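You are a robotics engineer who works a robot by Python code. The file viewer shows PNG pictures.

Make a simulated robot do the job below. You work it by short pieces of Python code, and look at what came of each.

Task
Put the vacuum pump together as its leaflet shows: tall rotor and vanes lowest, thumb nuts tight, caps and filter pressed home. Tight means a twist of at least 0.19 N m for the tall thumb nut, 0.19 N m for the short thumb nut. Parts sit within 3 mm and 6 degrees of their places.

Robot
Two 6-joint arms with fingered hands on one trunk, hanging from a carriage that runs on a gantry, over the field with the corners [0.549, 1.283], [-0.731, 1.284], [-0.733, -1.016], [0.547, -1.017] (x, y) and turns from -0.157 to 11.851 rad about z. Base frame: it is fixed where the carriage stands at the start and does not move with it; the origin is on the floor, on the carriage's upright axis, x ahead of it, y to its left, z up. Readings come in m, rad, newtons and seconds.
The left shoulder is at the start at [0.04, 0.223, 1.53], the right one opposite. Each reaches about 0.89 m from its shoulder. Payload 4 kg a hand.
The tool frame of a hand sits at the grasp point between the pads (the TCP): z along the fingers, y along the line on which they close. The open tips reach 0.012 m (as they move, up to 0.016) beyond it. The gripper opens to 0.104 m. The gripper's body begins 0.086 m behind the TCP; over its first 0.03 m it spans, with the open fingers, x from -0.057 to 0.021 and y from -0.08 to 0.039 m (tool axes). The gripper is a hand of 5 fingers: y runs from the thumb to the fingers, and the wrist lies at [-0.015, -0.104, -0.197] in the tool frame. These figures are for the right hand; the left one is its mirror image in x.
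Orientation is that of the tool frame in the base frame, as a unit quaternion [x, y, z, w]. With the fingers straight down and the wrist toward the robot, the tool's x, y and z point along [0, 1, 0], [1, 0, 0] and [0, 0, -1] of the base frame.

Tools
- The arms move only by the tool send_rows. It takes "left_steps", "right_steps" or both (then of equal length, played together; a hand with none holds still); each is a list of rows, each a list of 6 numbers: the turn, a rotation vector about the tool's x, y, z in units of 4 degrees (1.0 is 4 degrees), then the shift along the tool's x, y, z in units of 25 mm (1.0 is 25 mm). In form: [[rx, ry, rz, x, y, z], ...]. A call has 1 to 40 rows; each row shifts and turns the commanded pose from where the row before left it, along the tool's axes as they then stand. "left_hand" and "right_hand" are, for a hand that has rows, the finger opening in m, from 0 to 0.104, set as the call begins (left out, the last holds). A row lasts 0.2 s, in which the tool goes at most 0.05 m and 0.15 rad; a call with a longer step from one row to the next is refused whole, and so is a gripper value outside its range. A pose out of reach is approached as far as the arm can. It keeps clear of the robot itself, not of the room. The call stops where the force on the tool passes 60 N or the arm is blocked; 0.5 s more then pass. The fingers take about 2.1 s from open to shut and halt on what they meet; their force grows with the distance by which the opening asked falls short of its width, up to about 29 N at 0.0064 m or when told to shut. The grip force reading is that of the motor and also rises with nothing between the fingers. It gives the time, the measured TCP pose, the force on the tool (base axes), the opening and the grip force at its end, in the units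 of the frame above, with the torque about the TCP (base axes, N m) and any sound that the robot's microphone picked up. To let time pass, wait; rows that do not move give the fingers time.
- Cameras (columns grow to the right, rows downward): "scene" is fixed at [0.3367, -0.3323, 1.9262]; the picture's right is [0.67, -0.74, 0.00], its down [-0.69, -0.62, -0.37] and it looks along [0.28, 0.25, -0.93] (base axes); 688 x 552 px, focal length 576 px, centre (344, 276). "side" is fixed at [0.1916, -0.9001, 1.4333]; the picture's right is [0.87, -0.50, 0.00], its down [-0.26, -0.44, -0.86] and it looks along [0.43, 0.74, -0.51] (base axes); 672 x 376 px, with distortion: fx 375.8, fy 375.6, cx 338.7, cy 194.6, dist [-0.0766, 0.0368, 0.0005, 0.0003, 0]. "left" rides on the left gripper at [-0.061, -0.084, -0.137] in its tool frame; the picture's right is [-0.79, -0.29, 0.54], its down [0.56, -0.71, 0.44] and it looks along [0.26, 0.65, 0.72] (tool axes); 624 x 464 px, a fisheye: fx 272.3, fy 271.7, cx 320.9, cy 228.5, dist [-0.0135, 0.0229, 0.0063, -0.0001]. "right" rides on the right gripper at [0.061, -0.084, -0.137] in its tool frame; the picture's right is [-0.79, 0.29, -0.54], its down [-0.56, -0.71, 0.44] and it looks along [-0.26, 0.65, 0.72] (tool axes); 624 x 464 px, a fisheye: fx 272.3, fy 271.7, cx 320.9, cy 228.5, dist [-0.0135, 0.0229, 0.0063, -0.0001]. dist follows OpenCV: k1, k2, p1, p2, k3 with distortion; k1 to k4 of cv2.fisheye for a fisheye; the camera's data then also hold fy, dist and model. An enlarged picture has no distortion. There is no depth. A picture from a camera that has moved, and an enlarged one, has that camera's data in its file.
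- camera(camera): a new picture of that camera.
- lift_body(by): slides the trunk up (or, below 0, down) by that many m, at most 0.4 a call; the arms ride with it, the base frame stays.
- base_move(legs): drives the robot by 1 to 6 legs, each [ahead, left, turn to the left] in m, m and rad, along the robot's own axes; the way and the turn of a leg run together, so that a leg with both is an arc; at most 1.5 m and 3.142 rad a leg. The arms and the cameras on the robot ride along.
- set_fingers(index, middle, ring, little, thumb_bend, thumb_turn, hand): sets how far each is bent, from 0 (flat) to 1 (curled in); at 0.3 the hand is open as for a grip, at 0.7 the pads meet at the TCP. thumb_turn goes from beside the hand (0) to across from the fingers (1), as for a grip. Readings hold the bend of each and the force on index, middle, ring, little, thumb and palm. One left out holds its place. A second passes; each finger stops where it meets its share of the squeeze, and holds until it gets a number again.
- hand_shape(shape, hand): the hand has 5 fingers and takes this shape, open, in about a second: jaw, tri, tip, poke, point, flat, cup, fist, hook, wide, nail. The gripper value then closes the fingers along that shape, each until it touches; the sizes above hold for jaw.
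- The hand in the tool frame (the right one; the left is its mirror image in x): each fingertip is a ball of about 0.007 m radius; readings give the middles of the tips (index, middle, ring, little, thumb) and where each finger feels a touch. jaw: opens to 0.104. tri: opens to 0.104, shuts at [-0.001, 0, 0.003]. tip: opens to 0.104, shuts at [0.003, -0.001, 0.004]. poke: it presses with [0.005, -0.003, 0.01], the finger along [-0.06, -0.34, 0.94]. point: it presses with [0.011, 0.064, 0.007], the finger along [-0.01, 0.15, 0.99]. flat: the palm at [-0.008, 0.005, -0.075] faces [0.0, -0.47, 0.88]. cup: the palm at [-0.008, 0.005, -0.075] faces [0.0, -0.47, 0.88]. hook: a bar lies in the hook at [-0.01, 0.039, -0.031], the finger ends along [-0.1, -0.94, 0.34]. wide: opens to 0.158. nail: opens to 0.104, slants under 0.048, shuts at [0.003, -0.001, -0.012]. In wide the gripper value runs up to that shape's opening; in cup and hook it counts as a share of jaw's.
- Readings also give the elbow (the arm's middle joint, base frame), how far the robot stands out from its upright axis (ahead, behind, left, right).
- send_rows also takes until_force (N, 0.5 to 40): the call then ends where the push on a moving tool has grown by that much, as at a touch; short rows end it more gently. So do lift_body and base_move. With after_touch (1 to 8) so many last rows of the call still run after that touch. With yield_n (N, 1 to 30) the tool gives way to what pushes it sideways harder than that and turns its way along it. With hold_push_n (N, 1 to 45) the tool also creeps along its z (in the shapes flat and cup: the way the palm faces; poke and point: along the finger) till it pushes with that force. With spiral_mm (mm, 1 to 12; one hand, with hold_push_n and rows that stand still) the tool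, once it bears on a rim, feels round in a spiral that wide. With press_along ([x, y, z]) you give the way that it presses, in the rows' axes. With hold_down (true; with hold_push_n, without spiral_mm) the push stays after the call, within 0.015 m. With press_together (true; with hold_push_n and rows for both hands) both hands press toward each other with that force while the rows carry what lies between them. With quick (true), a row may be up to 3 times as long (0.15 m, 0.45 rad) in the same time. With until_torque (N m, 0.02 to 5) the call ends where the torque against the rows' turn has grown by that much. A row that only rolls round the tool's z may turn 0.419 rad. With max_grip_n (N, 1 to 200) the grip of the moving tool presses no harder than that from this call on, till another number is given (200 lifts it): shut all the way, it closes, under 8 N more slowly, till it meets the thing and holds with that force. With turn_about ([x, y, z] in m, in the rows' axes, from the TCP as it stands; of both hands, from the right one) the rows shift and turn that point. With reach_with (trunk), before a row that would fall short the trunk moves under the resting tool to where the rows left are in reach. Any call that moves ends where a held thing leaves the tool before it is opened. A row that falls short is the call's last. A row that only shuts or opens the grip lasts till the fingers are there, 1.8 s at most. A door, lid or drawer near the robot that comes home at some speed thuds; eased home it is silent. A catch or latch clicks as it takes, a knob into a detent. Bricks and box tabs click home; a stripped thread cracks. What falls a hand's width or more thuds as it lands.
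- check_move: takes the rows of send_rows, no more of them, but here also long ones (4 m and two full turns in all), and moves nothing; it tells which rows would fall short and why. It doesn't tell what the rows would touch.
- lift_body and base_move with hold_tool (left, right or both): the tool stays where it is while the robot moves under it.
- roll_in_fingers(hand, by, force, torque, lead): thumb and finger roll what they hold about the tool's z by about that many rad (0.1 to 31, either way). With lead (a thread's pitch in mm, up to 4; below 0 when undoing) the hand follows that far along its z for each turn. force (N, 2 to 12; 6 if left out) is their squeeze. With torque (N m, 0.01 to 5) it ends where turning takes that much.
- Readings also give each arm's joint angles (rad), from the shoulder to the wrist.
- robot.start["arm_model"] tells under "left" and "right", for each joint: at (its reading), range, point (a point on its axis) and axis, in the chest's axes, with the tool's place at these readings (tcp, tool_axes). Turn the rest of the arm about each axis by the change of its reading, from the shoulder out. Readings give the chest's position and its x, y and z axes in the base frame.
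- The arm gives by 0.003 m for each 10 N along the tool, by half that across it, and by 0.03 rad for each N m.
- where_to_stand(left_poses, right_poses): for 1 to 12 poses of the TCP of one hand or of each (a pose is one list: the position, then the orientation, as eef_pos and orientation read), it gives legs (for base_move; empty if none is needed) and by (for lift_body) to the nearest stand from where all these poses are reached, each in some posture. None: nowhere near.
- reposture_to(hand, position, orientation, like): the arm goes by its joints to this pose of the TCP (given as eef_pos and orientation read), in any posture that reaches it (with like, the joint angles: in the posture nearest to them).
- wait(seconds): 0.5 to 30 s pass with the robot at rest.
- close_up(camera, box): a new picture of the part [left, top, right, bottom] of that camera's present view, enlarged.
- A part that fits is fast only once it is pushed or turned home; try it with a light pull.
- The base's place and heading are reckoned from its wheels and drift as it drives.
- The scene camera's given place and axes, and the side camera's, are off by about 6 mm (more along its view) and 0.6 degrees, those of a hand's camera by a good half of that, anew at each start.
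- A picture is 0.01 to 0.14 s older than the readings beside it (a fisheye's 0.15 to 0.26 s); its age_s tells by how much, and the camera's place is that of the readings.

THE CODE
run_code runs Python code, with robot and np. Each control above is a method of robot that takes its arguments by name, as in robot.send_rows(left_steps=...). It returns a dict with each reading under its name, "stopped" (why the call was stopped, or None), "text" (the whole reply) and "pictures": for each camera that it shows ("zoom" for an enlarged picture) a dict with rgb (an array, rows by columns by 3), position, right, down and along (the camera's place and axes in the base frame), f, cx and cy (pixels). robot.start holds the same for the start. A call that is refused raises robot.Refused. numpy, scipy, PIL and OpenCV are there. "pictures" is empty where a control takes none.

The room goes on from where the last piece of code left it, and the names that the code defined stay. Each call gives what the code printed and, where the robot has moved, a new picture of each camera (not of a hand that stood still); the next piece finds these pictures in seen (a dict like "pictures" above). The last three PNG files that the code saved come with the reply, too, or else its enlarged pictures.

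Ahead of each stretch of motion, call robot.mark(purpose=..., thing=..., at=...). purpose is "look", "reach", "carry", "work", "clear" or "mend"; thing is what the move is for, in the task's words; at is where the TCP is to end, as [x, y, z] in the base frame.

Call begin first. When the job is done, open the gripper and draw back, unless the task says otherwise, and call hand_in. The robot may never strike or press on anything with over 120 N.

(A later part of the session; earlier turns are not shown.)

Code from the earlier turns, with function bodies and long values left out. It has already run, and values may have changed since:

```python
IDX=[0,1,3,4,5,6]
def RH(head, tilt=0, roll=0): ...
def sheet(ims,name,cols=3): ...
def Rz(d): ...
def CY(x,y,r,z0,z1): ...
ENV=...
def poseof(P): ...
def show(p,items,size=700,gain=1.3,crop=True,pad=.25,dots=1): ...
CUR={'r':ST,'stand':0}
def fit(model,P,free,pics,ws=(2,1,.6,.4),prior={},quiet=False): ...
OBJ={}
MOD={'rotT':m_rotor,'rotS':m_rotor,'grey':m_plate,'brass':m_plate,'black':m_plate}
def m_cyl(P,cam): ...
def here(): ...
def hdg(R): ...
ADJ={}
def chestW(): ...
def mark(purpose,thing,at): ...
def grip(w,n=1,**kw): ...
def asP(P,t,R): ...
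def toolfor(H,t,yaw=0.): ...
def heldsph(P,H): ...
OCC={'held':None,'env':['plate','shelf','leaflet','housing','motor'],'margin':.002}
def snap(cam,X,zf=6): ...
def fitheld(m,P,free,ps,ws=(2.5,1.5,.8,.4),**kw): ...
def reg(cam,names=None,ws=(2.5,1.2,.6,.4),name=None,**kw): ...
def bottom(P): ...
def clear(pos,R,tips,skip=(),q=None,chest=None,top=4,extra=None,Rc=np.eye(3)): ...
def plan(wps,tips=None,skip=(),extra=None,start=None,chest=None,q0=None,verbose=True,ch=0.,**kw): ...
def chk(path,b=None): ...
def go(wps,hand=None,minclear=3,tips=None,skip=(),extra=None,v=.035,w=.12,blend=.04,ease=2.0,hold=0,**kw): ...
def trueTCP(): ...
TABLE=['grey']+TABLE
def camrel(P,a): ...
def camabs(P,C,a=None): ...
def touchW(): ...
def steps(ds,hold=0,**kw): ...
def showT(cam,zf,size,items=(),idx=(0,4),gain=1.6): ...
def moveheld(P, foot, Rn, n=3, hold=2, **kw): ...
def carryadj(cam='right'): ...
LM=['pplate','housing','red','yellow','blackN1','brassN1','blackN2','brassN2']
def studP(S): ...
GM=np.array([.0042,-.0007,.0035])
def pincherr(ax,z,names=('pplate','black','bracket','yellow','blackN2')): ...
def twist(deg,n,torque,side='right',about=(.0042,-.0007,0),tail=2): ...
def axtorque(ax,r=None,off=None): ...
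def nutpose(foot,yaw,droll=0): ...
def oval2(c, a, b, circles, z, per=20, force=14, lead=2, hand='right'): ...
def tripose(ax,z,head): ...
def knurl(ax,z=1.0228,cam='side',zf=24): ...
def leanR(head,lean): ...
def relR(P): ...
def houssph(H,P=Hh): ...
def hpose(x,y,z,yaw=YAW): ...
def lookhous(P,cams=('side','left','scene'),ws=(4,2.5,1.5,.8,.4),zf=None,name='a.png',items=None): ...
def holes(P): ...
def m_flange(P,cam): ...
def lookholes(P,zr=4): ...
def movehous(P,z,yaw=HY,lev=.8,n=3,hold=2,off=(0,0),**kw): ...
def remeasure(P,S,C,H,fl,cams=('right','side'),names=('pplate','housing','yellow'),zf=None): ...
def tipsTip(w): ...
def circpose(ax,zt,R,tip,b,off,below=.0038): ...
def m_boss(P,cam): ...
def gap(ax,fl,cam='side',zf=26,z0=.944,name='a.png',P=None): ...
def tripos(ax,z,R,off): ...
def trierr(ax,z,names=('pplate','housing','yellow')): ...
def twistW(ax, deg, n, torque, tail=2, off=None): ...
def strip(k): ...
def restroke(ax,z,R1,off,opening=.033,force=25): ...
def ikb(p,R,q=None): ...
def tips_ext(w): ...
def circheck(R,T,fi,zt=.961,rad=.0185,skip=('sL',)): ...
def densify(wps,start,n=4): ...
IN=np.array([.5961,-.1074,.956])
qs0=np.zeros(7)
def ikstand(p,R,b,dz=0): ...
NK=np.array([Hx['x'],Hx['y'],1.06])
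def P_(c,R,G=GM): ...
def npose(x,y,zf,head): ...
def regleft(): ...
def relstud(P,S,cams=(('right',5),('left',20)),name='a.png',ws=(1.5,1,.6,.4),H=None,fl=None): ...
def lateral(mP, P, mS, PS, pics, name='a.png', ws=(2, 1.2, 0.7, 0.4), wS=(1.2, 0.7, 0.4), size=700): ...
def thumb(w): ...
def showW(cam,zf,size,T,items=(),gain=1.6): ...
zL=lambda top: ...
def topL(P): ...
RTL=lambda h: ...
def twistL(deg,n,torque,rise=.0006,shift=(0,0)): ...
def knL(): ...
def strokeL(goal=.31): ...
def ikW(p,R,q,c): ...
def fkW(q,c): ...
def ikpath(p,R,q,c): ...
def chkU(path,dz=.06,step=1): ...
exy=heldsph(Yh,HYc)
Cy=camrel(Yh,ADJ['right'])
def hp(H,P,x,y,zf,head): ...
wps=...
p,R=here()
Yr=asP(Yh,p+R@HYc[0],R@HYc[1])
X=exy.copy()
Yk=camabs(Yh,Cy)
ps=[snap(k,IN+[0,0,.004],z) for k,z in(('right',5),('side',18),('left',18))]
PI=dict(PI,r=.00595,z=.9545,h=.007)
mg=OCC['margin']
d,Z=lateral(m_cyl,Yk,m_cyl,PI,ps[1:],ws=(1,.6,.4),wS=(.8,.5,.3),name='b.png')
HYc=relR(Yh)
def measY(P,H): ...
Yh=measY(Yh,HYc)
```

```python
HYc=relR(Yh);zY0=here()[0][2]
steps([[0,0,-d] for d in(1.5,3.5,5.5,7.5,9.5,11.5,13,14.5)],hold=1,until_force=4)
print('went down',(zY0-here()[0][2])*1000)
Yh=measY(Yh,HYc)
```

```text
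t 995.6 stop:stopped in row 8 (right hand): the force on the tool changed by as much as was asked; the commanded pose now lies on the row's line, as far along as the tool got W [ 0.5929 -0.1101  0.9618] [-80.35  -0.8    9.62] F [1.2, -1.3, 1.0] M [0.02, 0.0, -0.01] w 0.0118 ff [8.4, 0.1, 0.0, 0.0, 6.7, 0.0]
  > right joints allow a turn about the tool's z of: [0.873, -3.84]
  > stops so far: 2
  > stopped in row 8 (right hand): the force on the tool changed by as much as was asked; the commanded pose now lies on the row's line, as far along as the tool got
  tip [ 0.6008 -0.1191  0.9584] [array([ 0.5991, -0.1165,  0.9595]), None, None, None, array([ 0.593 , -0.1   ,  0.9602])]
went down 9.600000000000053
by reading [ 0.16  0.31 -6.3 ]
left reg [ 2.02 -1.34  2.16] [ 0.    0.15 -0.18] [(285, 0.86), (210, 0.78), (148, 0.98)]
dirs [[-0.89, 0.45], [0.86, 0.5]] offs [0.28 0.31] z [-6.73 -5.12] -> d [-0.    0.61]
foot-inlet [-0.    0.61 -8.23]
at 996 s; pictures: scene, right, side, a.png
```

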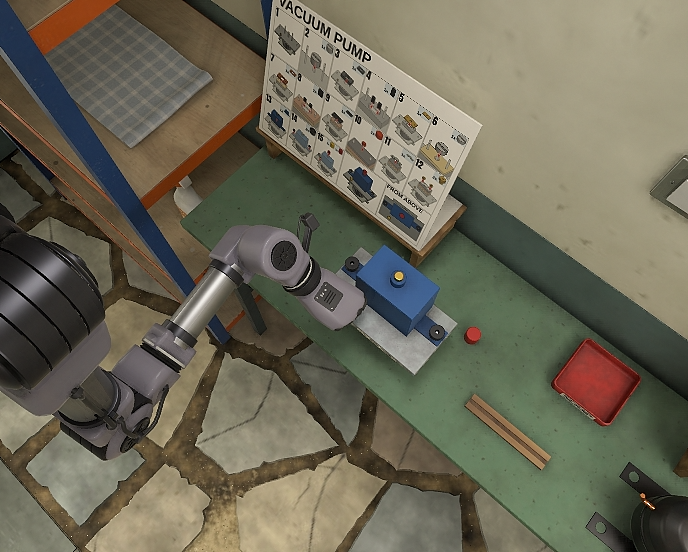

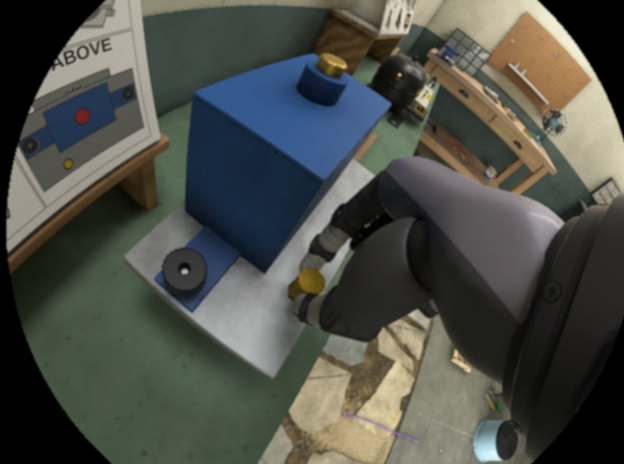

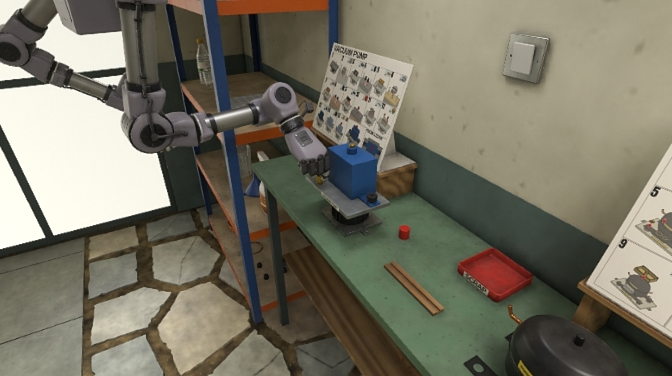

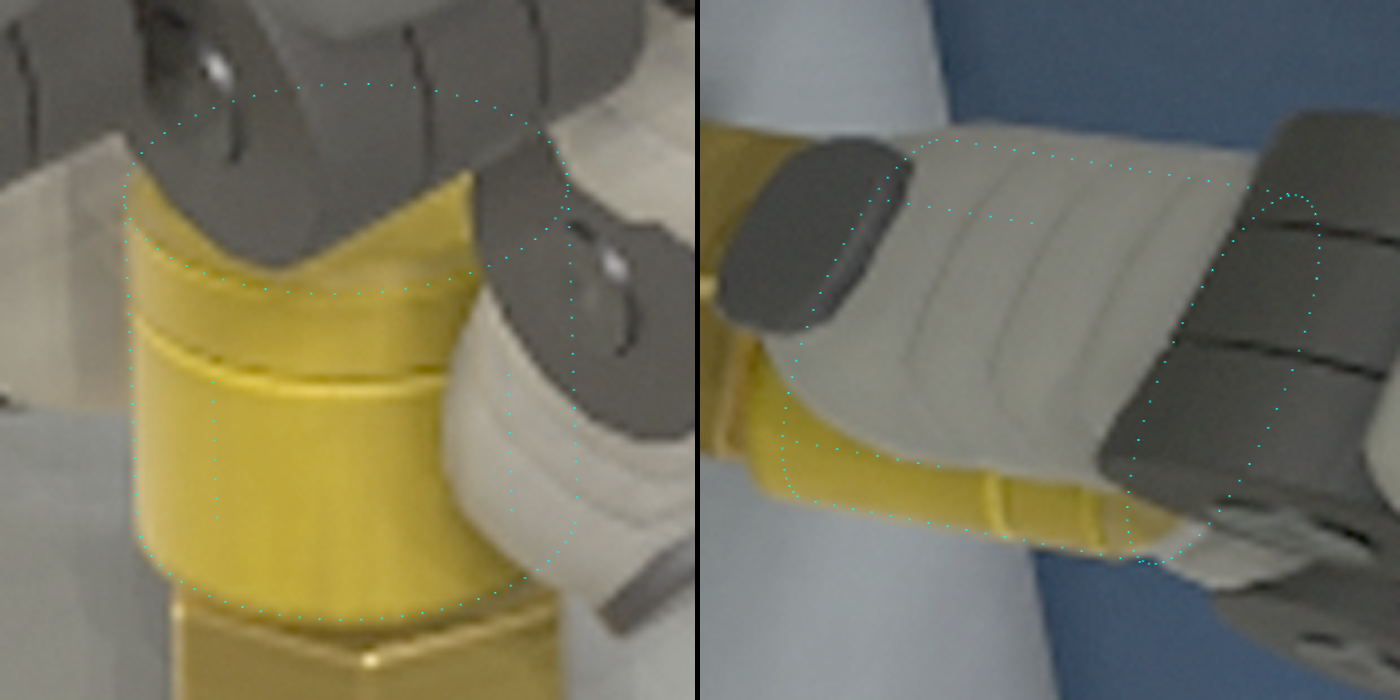

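```python
mark('work','yellow cap',here()[0]-[0,0,.002])
grip(0,2,max_grip_n=17)
zY1=here()[0][2]
r=steps([[0,0,-d] for d in(1,2,3,4,5,6,7,8)],hold=1,until_force=15)
print('went down',(zY1-here()[0][2])*1000,r['right_fingertips']);print([l for l in r['text'].split('\n') if 'heard' in l or 'sound' in l])
def capside(P,c,zf=26,items=()):
    p=snap('side',c,zf);mg=OCC['margin'];OCC['margin']=-.004
    try: P=fitheld(m_cyl,P,('x','z'),[p],(2,1.2,.6,.4))
    finally: OCC['margin']=mg
    return P,show(p,[(m_cyl,P)]+list(items),800,crop=False,dots=.5,gain=1.5)
Yh,im=capside(dict(Yh,x=IN[0],y=IN[1],z=Yh['z']-.001,rx=0,ry=0),IN-[0,0,.004],30);print('foot-inlet top',(bottom(Yh)-IN)*1000)
sheet([im,snap('left',IN-[0,0,.004],30)['rgb']],'a.png',2)
```

```text
t 996.4 stop:None W [ 0.5931 -0.1089  0.9604] [-80.34  -0.92   9.63] F [2.6, -0.7, 0.6] M [-0.02, 0.0, 0.0] w 0.0109 ff [17.2, 0.0, 0.0, 0.0, 15.4, 0.1]
  > right joints allow a turn about the tool's z of: [0.873, -3.84]
  > stops so far: 2
  tips [[0.0056, 0.0103, 0.0043], [-0.01, -0.0035, -0.0584], [-0.0275, -0.0041, -0.0653], [-0.0431, -0.0067, -0.071], [-0.0019, -0.0142, 0.002]] grip 16.7 bend [0.67, 1.0, 1.0, 1.0, 0.64, 1.0]
t 998.3 stop:None W [ 0.5932 -0.1097  0.9581] [-80.35  -0.8    9.62] F [0.1, 1.0, 10.2] M [-0.01, -0.04, 0.04] w 0.0109 ff [17.0, 0.0, 0.0, 0.0, 17.7, 0.0]
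  > right joints allow a turn about the tool's z of: [0.873, -4.014]
  > heard: snap
  > stops so far: 2
  tip [ 0.6011 -0.1187  0.9547] [array([ 0.5996, -0.1153,  0.9547]), None, None, None, array([ 0.5916, -0.0993,  0.9563])]
went down 2.3000000000000798 [[0.0056, 0.0103, 0.0043], [-0.01, -0.0035, -0.0584], [-0.0275, -0.0041, -0.0653], [-0.0431, -0.0067, -0.071], [-0.0019, -0.0142, 0.002]]
['heard: snap']
{'x': 595.71, 'z': 961.79} [('side', 62, 0.82)]
foot-inlet top [-0.3882  0.     -9.0576]
at 998 s; pictures: scene, right, side, a.png
```

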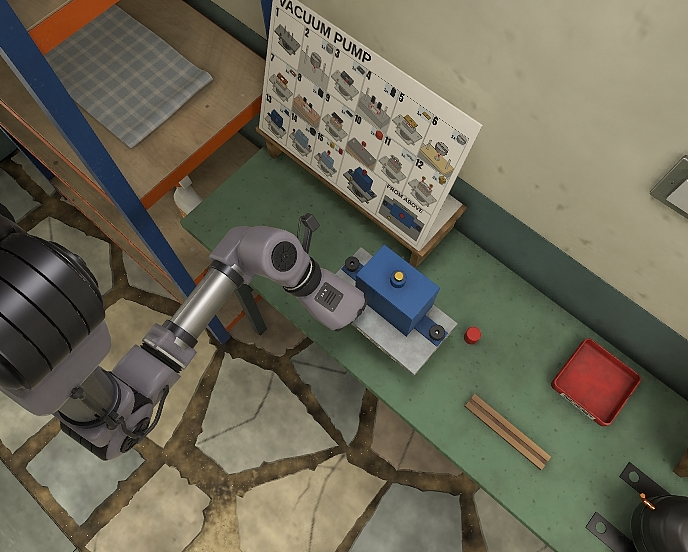

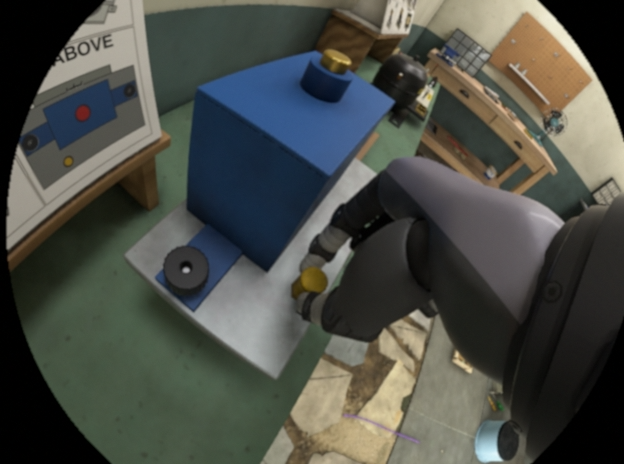

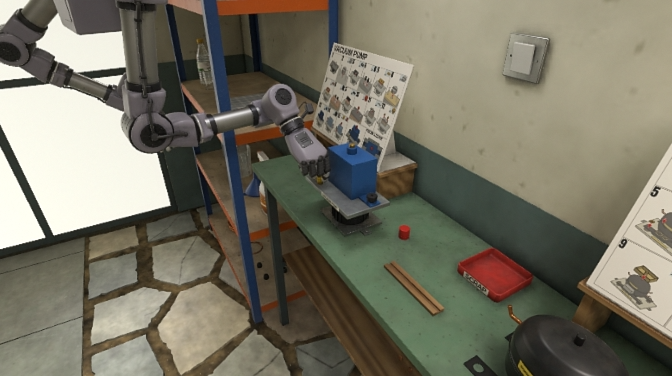

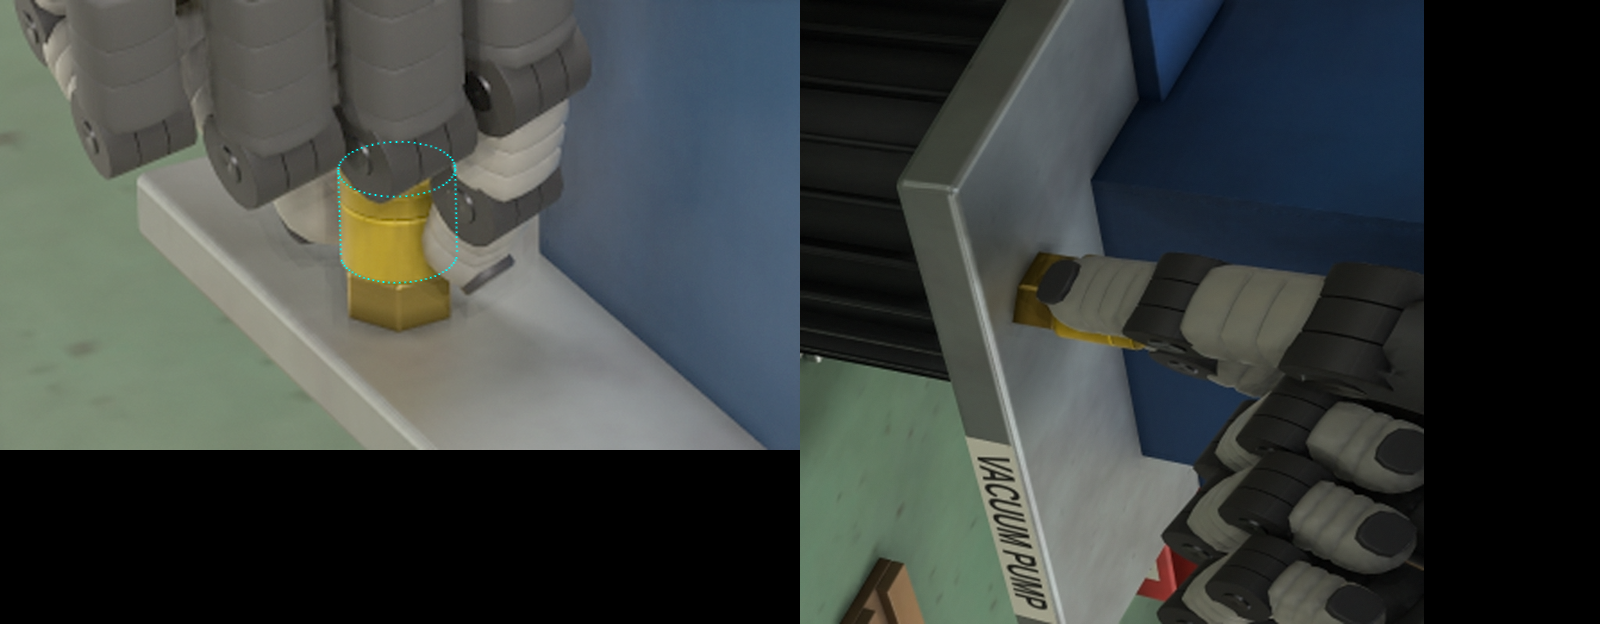

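```python
r=steps([[0,0,2],[0,0,4],[0,0,5.3]],hold=2);print(r.get('right_mean force'))
r=steps([[0,0,.45*k] for k in range(1,11)],hold=2,until_force=2.2);print(r.get('right_mean force'))
Y2,im=capside(Yh,IN-[0,0,.004],30);print('cap moved mm',(Y2['z']-Yh['z'])*1000)
sheet([im],'a.png',1)
```

```text
t 999.4 stop:None W [ 0.5923 -0.1092  0.9579] [-80.35  -0.81   9.51] F [2.3, -1.1, -0.1] M [-0.07, -0.08, 0.0] w 0.0112 ff [18.2, 0.0, 0.0, 0.0, 16.7, 0.0]
  > right joints allow a turn about the tool's z of: [0.873, -3.84]
  > stops so far: 2
  tip [ 0.6002 -0.1182  0.9544] [array([ 0.5988, -0.1148,  0.9538]), None, None, None, array([ 0.592 , -0.0993,  0.9569])]
[2.0, -0.78, 0.27]
t 1000.7 stop:stopped in row 4 (right hand): the force on the tool changed by as much as was asked; the commanded pose now lies on the row's line, as far along as the tool got W [ 0.5922 -0.1093  0.958 ] [-80.35  -0.82   9.4 ] F [1.9, 0.3, 0.0] M [-0.08, -0.03, 0.01] w 0.0111 ff [17.7, 0.1, 0.0, 0.0, 16.7, 0.1]
  > right joints allow a turn about the tool's z of: [0.873, -3.84]
  > stops so far: 2
  > stopped in row 4 (right hand): the force on the tool changed by as much as was asked; the commanded pose now lies on the row's line, as far along as the tool got
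  tip [ 0.6001 -0.1183  0.9545] [array([ 0.5986, -0.115 ,  0.9553]), None, None, None, array([ 0.5919, -0.0996,  0.9565])]
None
{'x': 595.7, 'z': 961.79} [('side', 74, 0.78)]
cap moved mm 0.00257893304889123
at 1001 s; pictures: scene, side, a.png
```

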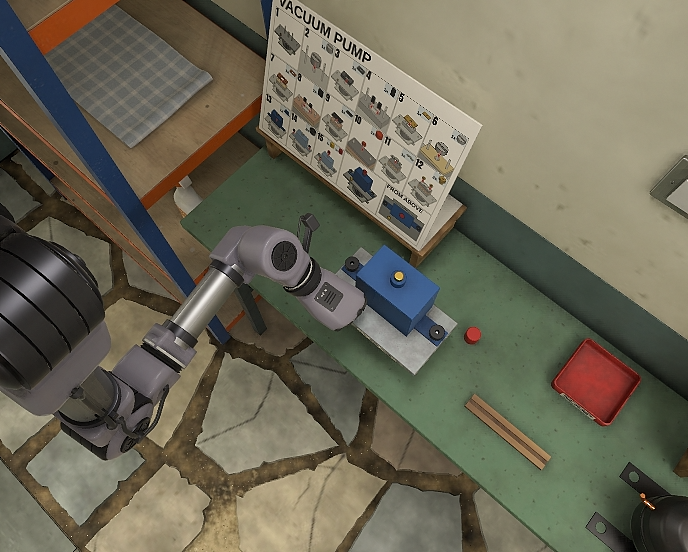

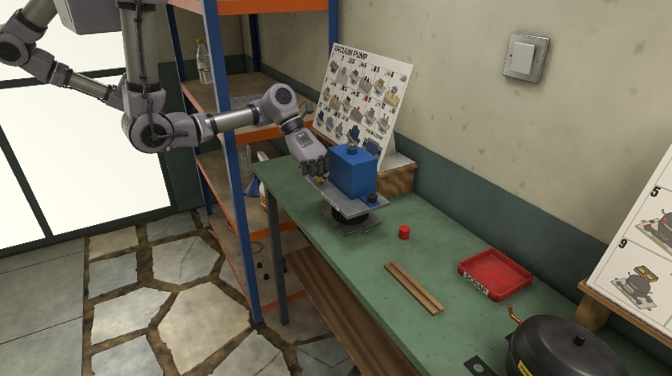

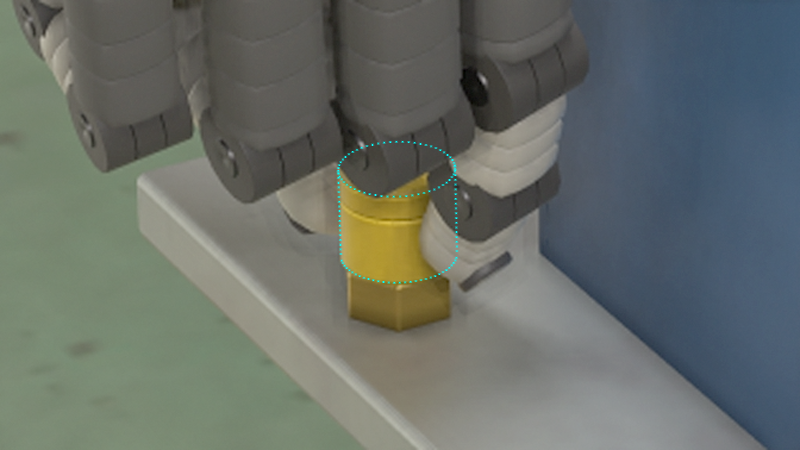

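```python
OBJ['yellowOn']=Y2;MOD['yellowOn']=m_cyl;ENV['inlet']=CY(*IN[:2],.009,.93,.962)
Rd=dict(OBJ['red'],rx=0,ry=0);ps=[snap(k,poseof(Rd)[0]-[0,0,.013],18) for k in('scene','side')];Rd=fit(m_cyl,Rd,('x','y','z','r','h'),ps,(1.2,.7,.4))
c0=chestW()[0];Rch=chestW()[1];qs=np.zeros(7);qs[IDX]=[0,.55,1.1,.3,-.7,.4]
for head in(-10,5,20):
  for roll in(0,8,14):
    R=RH(head,0,roll);p=np.array([Rd['x'],Rd['y'],.857])-R@GM;q,e=ikpath(p,R,qs,c0)
    print(head,roll,'e%.3f'%e,np.round(q[IDX],2),clear(p,R,tipsTip(.046),('red',),q,c0,3,None,Rch))
for head in(-45,-30,-15,0):
    R=RH(head,0,6);q,e=ikpath(NK+[0,0,.03],R,qs0,c0);print('place',head,'e%.3f'%e,np.round(q[IDX],2))
```

```text
{'x': 733.05, 'y': -308.44, 'z': 865.19, 'r': 13.92, 'h': 27.15} [('scene', 174, 0.86), ('side', 174, 0.91)]
-10 0 e0.000 [ 0.07  0.54  1.04  0.51 -0.55  0.12] [(-16.3, 'housing', 'arm'), (10.9, 'table', 'i'), (13.3, 'plate', 't')]
-10 8 e0.000 [ 0.09  0.59  1.    0.84 -0.55 -0.07] [(10.4, 'housing', 'cam'), (11.5, 'table', 'i'), (23.4, 'plate', 't')]
-10 14 e0.000 [ 0.13  0.63  0.93  1.11 -0.57 -0.25] [(11.2, 'table', 't'), (27.3, 'housing', 'cam'), (30.0, 'plate', 't')]
5 0 e0.000 [ 0.12  0.6   1.    0.9  -0.6  -0.42] [(10.9, 'table', 'i'), (13.1, 'housing', 'cam'), (21.6, 'plate', 't')]
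5 8 e0.000 [ 0.2   0.64  0.85  1.21 -0.68 -0.64] [(11.5, 'table', 'i'), (29.9, 'nutR', 'cam'), (33.0, 'plate', 't')]
5 14 e0.000 [ 0.34  0.66  0.61  1.41 -0.77 -0.86] [(11.2, 'table', 't'), (37.1, 'nutR', 'cam'), (40.0, 'plate', 't')]
20 0 e0.000 [ 0.23  0.64  0.84  1.22 -0.73 -0.94] [(10.9, 'table', 'i'), (27.3, 'nutR', 'cam'), (27.7, 'plate', 'palm')]
20 8 e0.002 [ 0.51  0.65  0.38  1.39 -0.87 -1.26] [(11.5, 'table', 'i'), (39.3, 'nutR', 'cam'), (39.7, 'plate', 'palm')]
20 14 e0.015 [ 0.51  0.66  0.38  1.43 -0.92 -1.22] [(11.2, 'table', 't'), (48.6, 'plate', 't'), (49.8, 'nutR', 'cam')]
place -45 e0.000 [-0.18  0.39  2.18 -0.14 -1.59  1.11]
place -30 e0.000 [-0.28  0.58  2.22  0.07 -1.42  1.05]
place -15 e0.000 [-0.4   0.82  2.23  0.27 -1.19  1.01]
place 0 e0.000 [-0.54  1.09  2.2   0.43 -0.88  0.97]
at 1001 s; pictures: 3186_zoom.png, 3187_zoom.png
```

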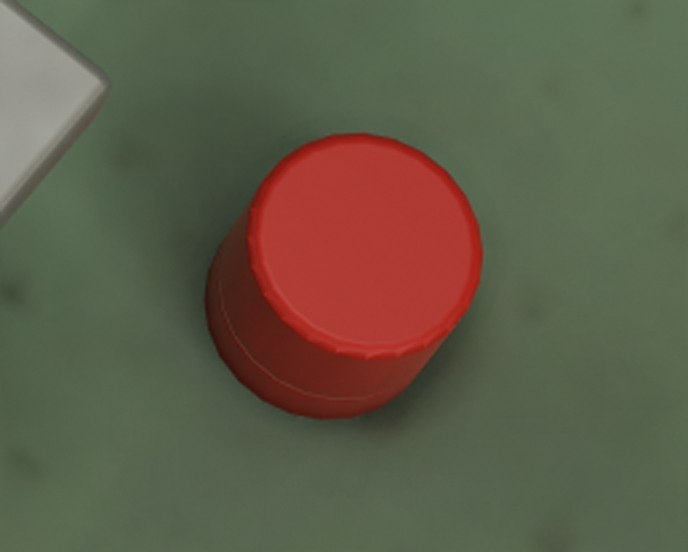

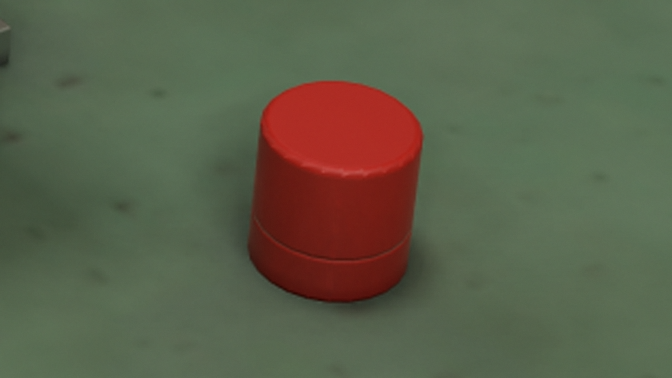

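```python
RRp=RH(4,.5,8);zr=.8575;pR=np.array([Rd['x'],Rd['y'],zr])-RRp@GM-[-.001,0,-.001]
p0,R0n=here()
w1=[(p0+[-.002,0,.024],R0n),(np.array([.568,-.19,.995]),RH(-72,0,8)),(np.array([.60,-.315,.985]),RH(-42,0,6)),(np.array([.70,-.335,.945]),RH(-6,0,8)),(pR+[0,-.004,.05],RRp),(pR+[0,0,.025],RRp)]
for w in(.03,.048): path1=plan(w1,tips=tipsTip(w),blend=.03)
q1=plan.q;print(chk(path1))
exr=heldsph(Rd,(GM+RRp.T@[0,0,.0077],RRp.T));RRq=RH(-35,.5,8);pN=np.r_[NK[:2],1.060+.006+.0195]-RRq@GM
w3=[(pR+[0,-.006,.06],RRp),(np.array([.725,-.30,1.0]),RH(-15,.5,8)),(np.array([.70,-.24,1.085]),RH(-30,.5,8)),(pN+[.003,-.008,.008],RRq),(pN,RRq)]
path3=plan(w3,tips=tipsTip(.022),start=(pR,RRp),q0=q1,extra=exr,skip=('red','table'),blend=.03);print(len(path1),len(path3),chk(path1+path3+[(pN-[0,0,.02],RRq)]))
```

```text
17 rows ikerr 0.0000 margins [0.47 0.31 0.47 1.73 0.51 1.32] |j6|>0.56 qend [ 0.1   0.68  1.03  1.13 -0.68 -0.44] 
   [(5.9, 'inlet', 'i', 0.02), (10.2, 'housing', 'i', 0.0), (12.8, 'red', 'i', 0.98), (13.4, 'plate', 'i', 0.0), (27.7, 'motor', 'i', 0.0), (35.6, 'flange', 'i', 0.0)]
17 rows ikerr 0.0000 margins [0.47 0.31 0.47 1.73 0.51 1.32] |j6|>0.56 qend [ 0.1   0.68  1.03  1.13 -0.68 -0.44] 
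   [(8.6, 'housing', 'i', 0.0), (13.4, 'plate', 'i', 0.0), (14.9, 'inlet', 't', 0.03), (18.0, 'red', 't', 0.98), (24.5, 'motor', 'i', 0.0), (33.3, 'flange', 'i', 0.0)]
every row is in reach
13 rows ikerr 0.0000 margins [0.79 0.97 0.29 1.69 0.59 1.72] |j6|>0.67 qend [-0.3   0.57  2.22  0.03 -1.42  1.14] 
   [(6.3, 'neck', 'held', 0.98), (15.4, 'housing', 'held', 0.66), (24.6, 'plate', 'held', 0.3), (38.4, 'nutR', 'cam', 0.0), (42.0, 'flange', 't', 0.2), (45.8, 'sR', 'cam', 0.0)]
17 13 every row is in reach
at 1001 s; pictures: scene, side
```

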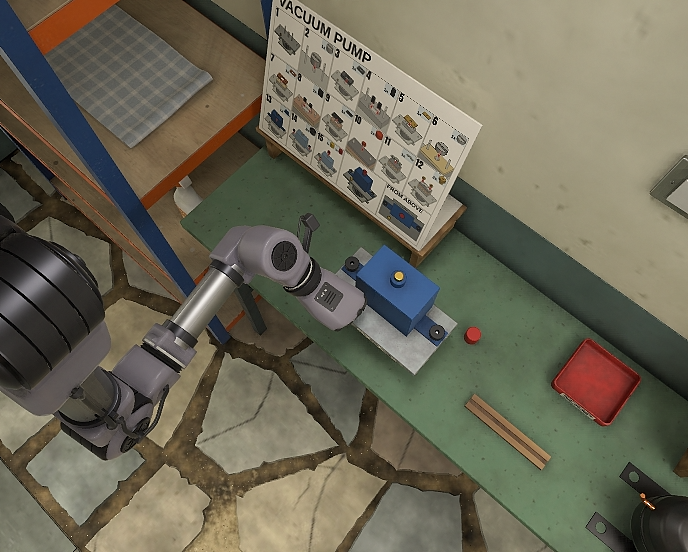

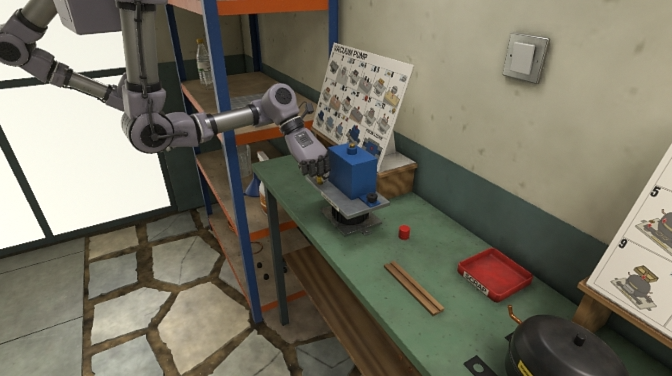

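```python
mark('clear','yellow cap',here()[0]+[0,0,.03])
grip(.044,1,max_grip_n=200)
assert max(CUR['r']['right_finger forces'])<1
p0,R0n=here();w1[0]=(p0+[-.003,0,.032],R0n)
mark('reach','red cap',pR)
go(w1,tips=tipsTip(.044),blend=.03,hold=2,minclear=5)
OCC['held']=None;ADJ.pop('right',None)
reg('right',['pplate','foot','housing','red'],prior=(.008,.0005),ws=(4,2.5,1.2,.6,.4))
pt,Rt=trueTCP();e=(np.array([Rd['x'],Rd['y'],zr])-(pt+Rt@GM))*1000;print('to go',e,'true-here',(pt-here()[0])*1000,hdg(Rt))
Y3,im=capside(Y2,IN-[0,0,.004],30);regleft()
sheet([showT('side',12,620,[(m_cyl,Rd)]),showT('right',4,620,[(m_cyl,Rd)]),snap('left',IN-[0,0,.004],30)['rgb']],'a.png',3)
```

```text
t 1002.4 stop:None W [ 0.5912 -0.1088  0.9594] [-80.45  -0.95   9.41] F [0.0, -0.2, -0.5] M [-0.01, -0.01, 0.0] w 0.0435 ff [0.1, 0.1, 0.0, 0.1, 0.1, 0.0]
  > right joints allow a turn about the tool's z of: [0.873, -3.84]
  > stops so far: 2
  tips [[0.0077, 0.0278, 0.0038], [-0.0091, -0.0038, -0.0481], [-0.0258, -0.0071, -0.0556], [-0.0423, -0.0097, -0.0621], [0.0007, -0.0302, 0.0031]] grip 0.0 bend [0.53, 0.93, 0.95, 0.96, 0.54, 1.0]
18 rows ikerr 0.0000 margins [0.47 0.31 0.47 1.73 0.5  1.32] |j6|>0.56 qend [ 0.1   0.68  1.03  1.13 -0.68 -0.45] 
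   [(10.1, 'housing', 'i', 0.0), (12.5, 'inlet', 'i', 0.0), (14.5, 'plate', 'i', 0.0), (16.7, 'red', 't', 0.98), (26.7, 'motor', 'i', 0.0), (35.3, 'flange', 'i', 0.0)]
t 1006.6 stop:None W [ 0.7362 -0.3116  0.8838] [4.06 0.52 7.85] F [0.1, 0.7, -0.2] M [-0.01, 0.02, -0.03] w 0.0441 ff [0.0, 0.0, 0.0, 0.1, 0.0, 0.0]
  > right joints allow a turn about the tool's z of: [1.92, -0.349]
  > stops so far: 2
  miss mm [ 1.18  1.44 -2.59] deg [-0.15 -0.03  0.05]
['red']
right reg [-1.3  -0.41  0.12] [ 0.  0. -0.] [(111, 1.0)]
to go [ -1.0529  -1.7495 -22.8241] true-here [-1.1233  0.3169 -0.5764] [4.0556 0.5194 7.8533]
{'x': 595.78, 'z': 961.55} [('side', 125, 0.77)]
left reg [ 1.47 -2.    2.51] [ 0.03  0.16 -0.12] [(415, 0.88), (217, 0.77), (146, 0.97)]
at 1007 s; pictures: scene, right, side, a.png
```

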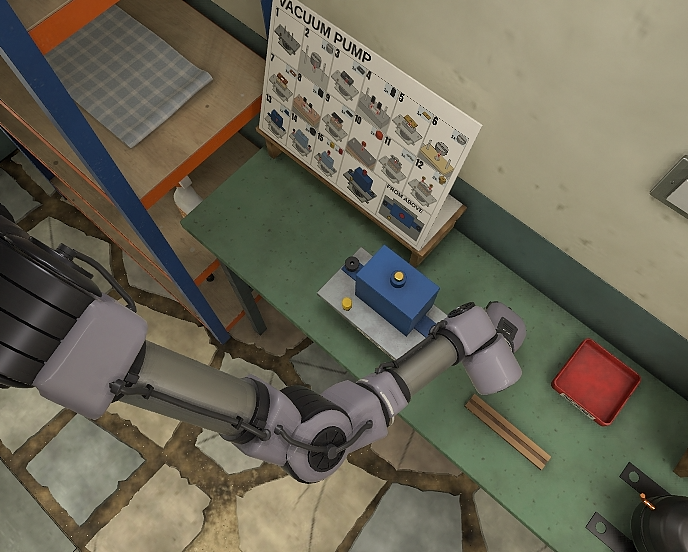

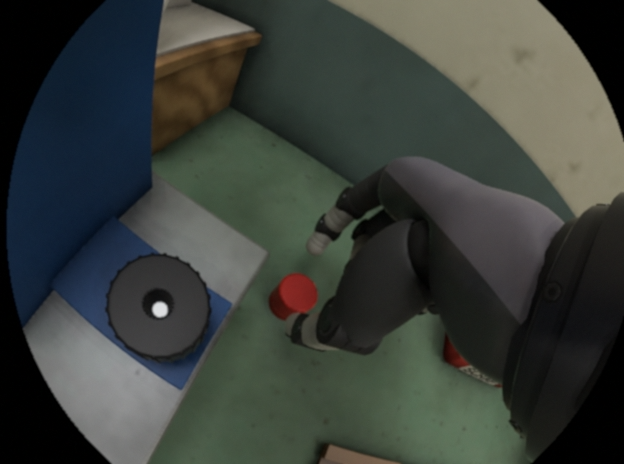

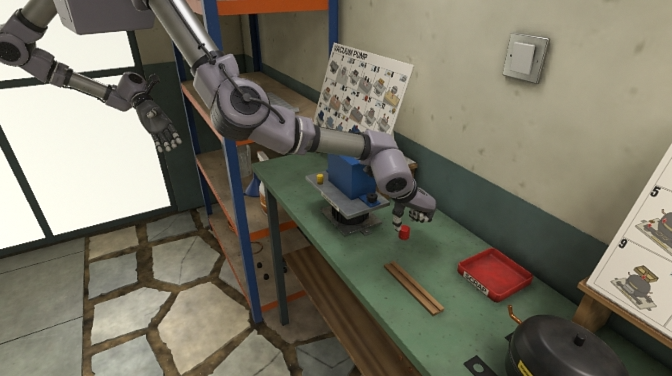

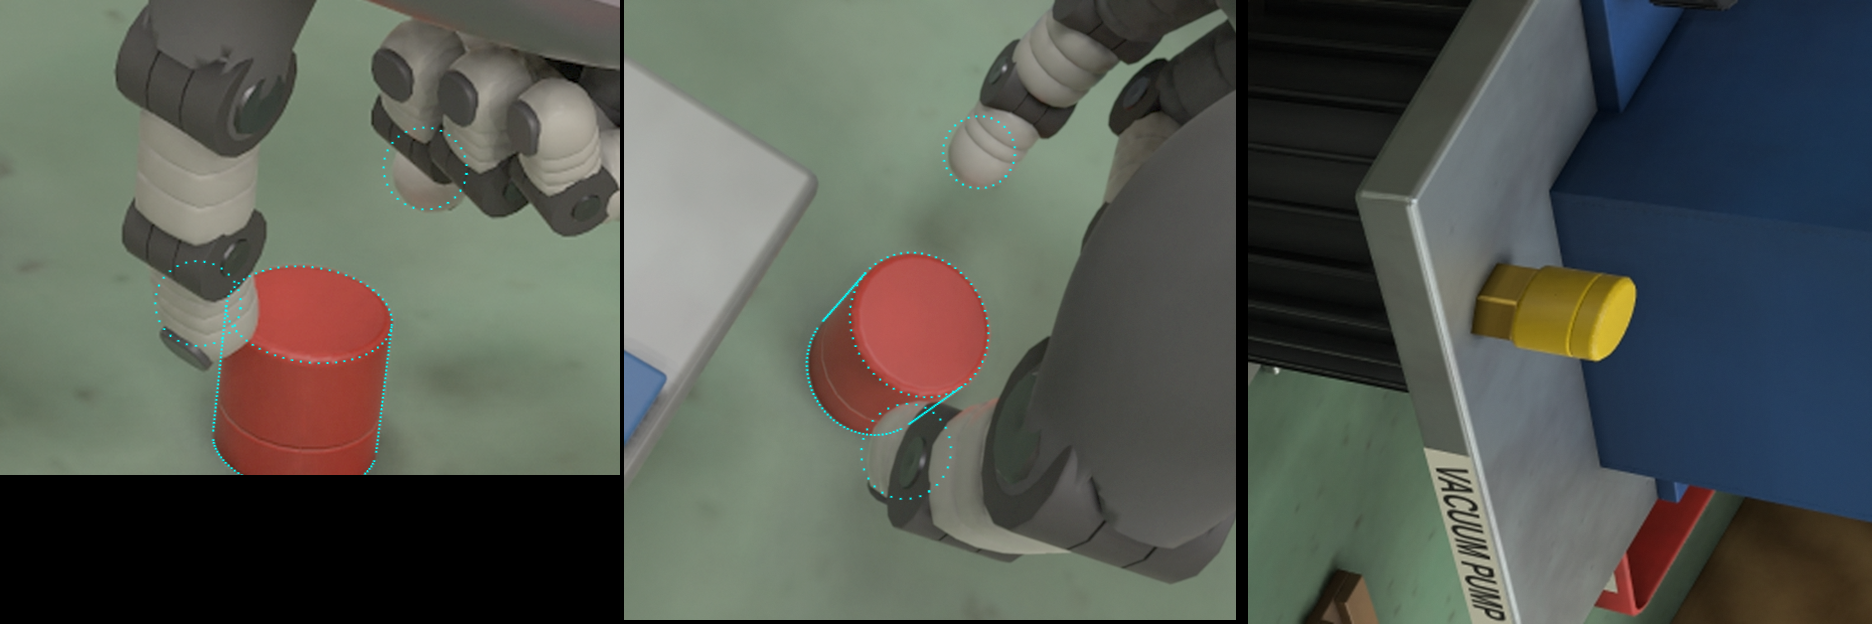

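```python
GR=np.array([.0036,-.001,.0035]);e=(np.array([Rd['x'],Rd['y'],zr])-(pt+Rt@GR))*1000;print(e)
steps([e*[.4,.4,.2],e*[.8,.8,.5],e*[1,1,.8],e*[1,1,.98]],hold=2,until_force=3)
ADJ.pop('right',None);reg('right',['red'],prior=(.006,.0005),ws=(4,2.5,1.2,.6,.4))
pt,Rt=trueTCP();e=(np.array([Rd['x'],Rd['y'],zr])-(pt+Rt@GR))*1000;print('to go',e,'true-here',(pt-here()[0])*1000,hdg(Rt))
sheet([showT('side',12,620,[(m_cyl,Rd)]),showT('right',4,620,[(m_cyl,Rd)])],'a.png',2)
```

```text
[ -0.7964  -1.1354 -22.7394]
t 1008.0 stop:None W [ 0.7333 -0.3137  0.8641] [4.06 0.52 7.85] F [0.2, 0.3, 0.3] M [0.03, 0.01, -0.02] w 0.0441 ff [0.0, 0.1, 0.1, 0.0, 0.1, 0.1]
  > right joints allow a turn about the tool's z of: [1.92, -0.175]
  > stops so far: 2
  tip [ 0.7605 -0.3036  0.8616] None
['red']
right reg [-1.99  0.   -0.35] [ 0.  0. -0.] [(162, 1.0)]
to go [ 0.6974  0.9514 -1.2645] true-here [ 0.2818  0.3315 -2.3513] [4.0556 0.5189 7.8537]
at 1008 s; pictures: scene, right, side, a.png
```

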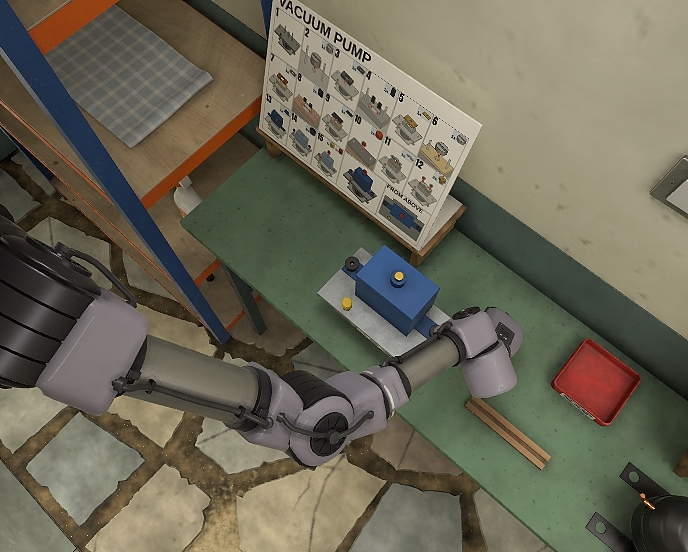

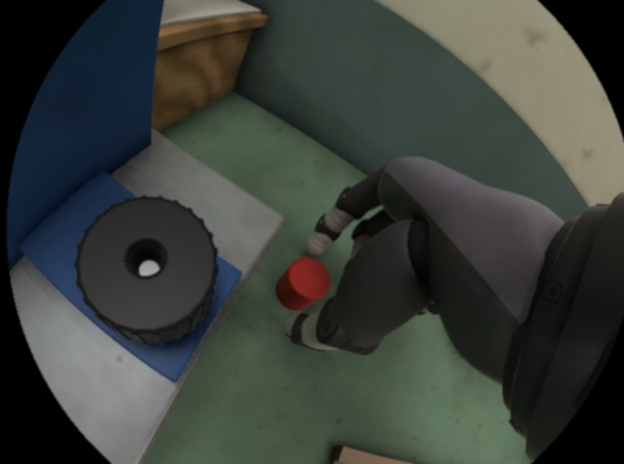

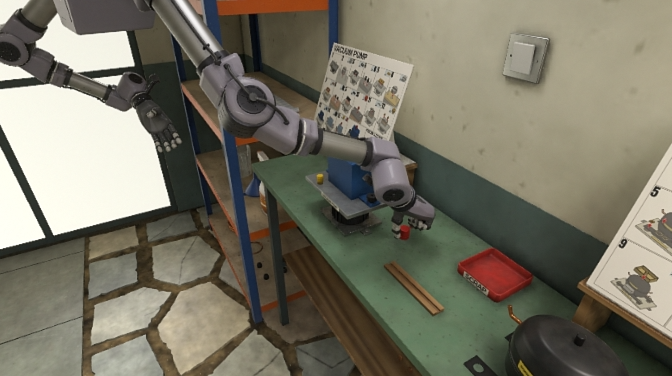

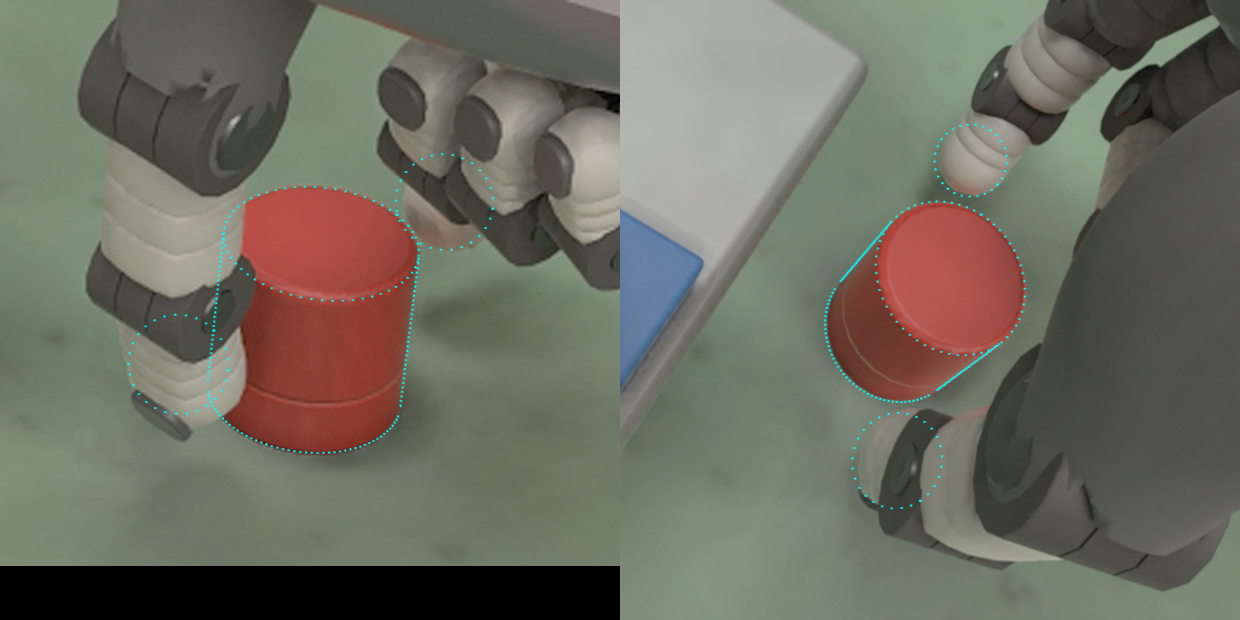

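```python
steps([[.7,.9,-1.0]],hold=1,right_hand=0.,max_grip_n=7.9)
for i in range(3):
    ff=CUR['r']['right_finger forces']
    if ff[0]>4.5 and ff[4]>4.5: break
    grip(0,2)
print(CUR['r']['right_fingertips'],touchW())
ENV.pop('red');TABLE.remove('red');LM.remove('red')
mark('carry','red cap',pN)
steps([[0,0,2.5],[0,-1,9]],hold=2)
carryadj();OCC['held']=None
Rh=dict(Rd,y=Rd['y']-.001,z=Rd['z']+.009,rx=0,ry=0)
ps=[snap(k,poseof(Rh)[0]-[0,0,.013],z) for k,z in(('right',4.5),('side',16))]
Rh=fitheld(m_cyl,Rh,('x','y','z','rx','ry'),ps,(2.5,1.5,.8,.4));sheet([show(p,[(m_cyl,Rh)],620,pad=.5,dots=.5,gain=1.6) for p in ps],'a.png')
```

```text
t 1008.9 stop:None W [ 0.7354 -0.3137  0.8625] [4.06 0.44 7.94] F [0.4, -0.3, 0.2] M [-0.02, 0.02, -0.03] w 0.0275 ff [0.3, 0.0, 0.1, 0.0, 0.3, 0.0]
  > right joints allow a turn about the tool's z of: [1.92, -0.175]
  > stops so far: 2
  tip [ 0.7545 -0.3052  0.8601] [array([ 0.7481, -0.3048,  0.8598]), None, None, None, array([ 0.7208, -0.3128,  0.8586])]
t 1009.8 stop:None W [ 0.7356 -0.3137  0.8628] [4.06 0.44 7.94] F [0.1, 0.3, 0.7] M [0.04, 0.01, 0.0] w 0.0223 ff [6.8, 0.0, 0.0, 0.0, 6.7, 0.0]
  > right joints allow a turn about the tool's z of: [1.92, -0.175]
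  > stops so far: 2
  tips [[0.0068, 0.0181, 0.004], [-0.01, -0.004, -0.0526], [-0.0261, -0.007, -0.0605], [-0.042, -0.0089, -0.0667], [-0.0012, -0.0188, 0.0033]] grip 7.6 bend [0.62, 0.97, 0.99, 1.0, 0.61, 1.0]
[[0.0068, 0.0181, 0.004], [-0.01, -0.004, -0.0526], [-0.0261, -0.007, -0.0605], [-0.042, -0.0089, -0.0667], [-0.0012, -0.0188, 0.0033]] [array([ 0.7483, -0.3056,  0.8596]), None, None, None, array([ 0.7214, -0.3131,  0.86  ])]
t 1010.9 stop:None W [ 0.7354 -0.3131  0.8719] [4.06 0.44 7.94] F [0.4, 0.0, 0.4] M [-0.01, -0.01, 0.01] w 0.0221 ff [6.8, 0.1, 0.0, 0.1, 6.9, 0.0]
  > right joints allow a turn about the tool's z of: [1.92, -0.175]
  > stops so far: 2
  tip [ 0.753  -0.3045  0.869 ] [array([ 0.7479, -0.3053,  0.8695]), None, None, None, array([ 0.721 , -0.3134,  0.8688])]
{'x': 735.01, 'y': -309.92, 'z': 874.09, 'rx': -0.44, 'ry': -0.19} [('right', 102, 0.69), ('side', 107, 0.81)]
at 1011 s; pictures: scene, right, side, a.png
```

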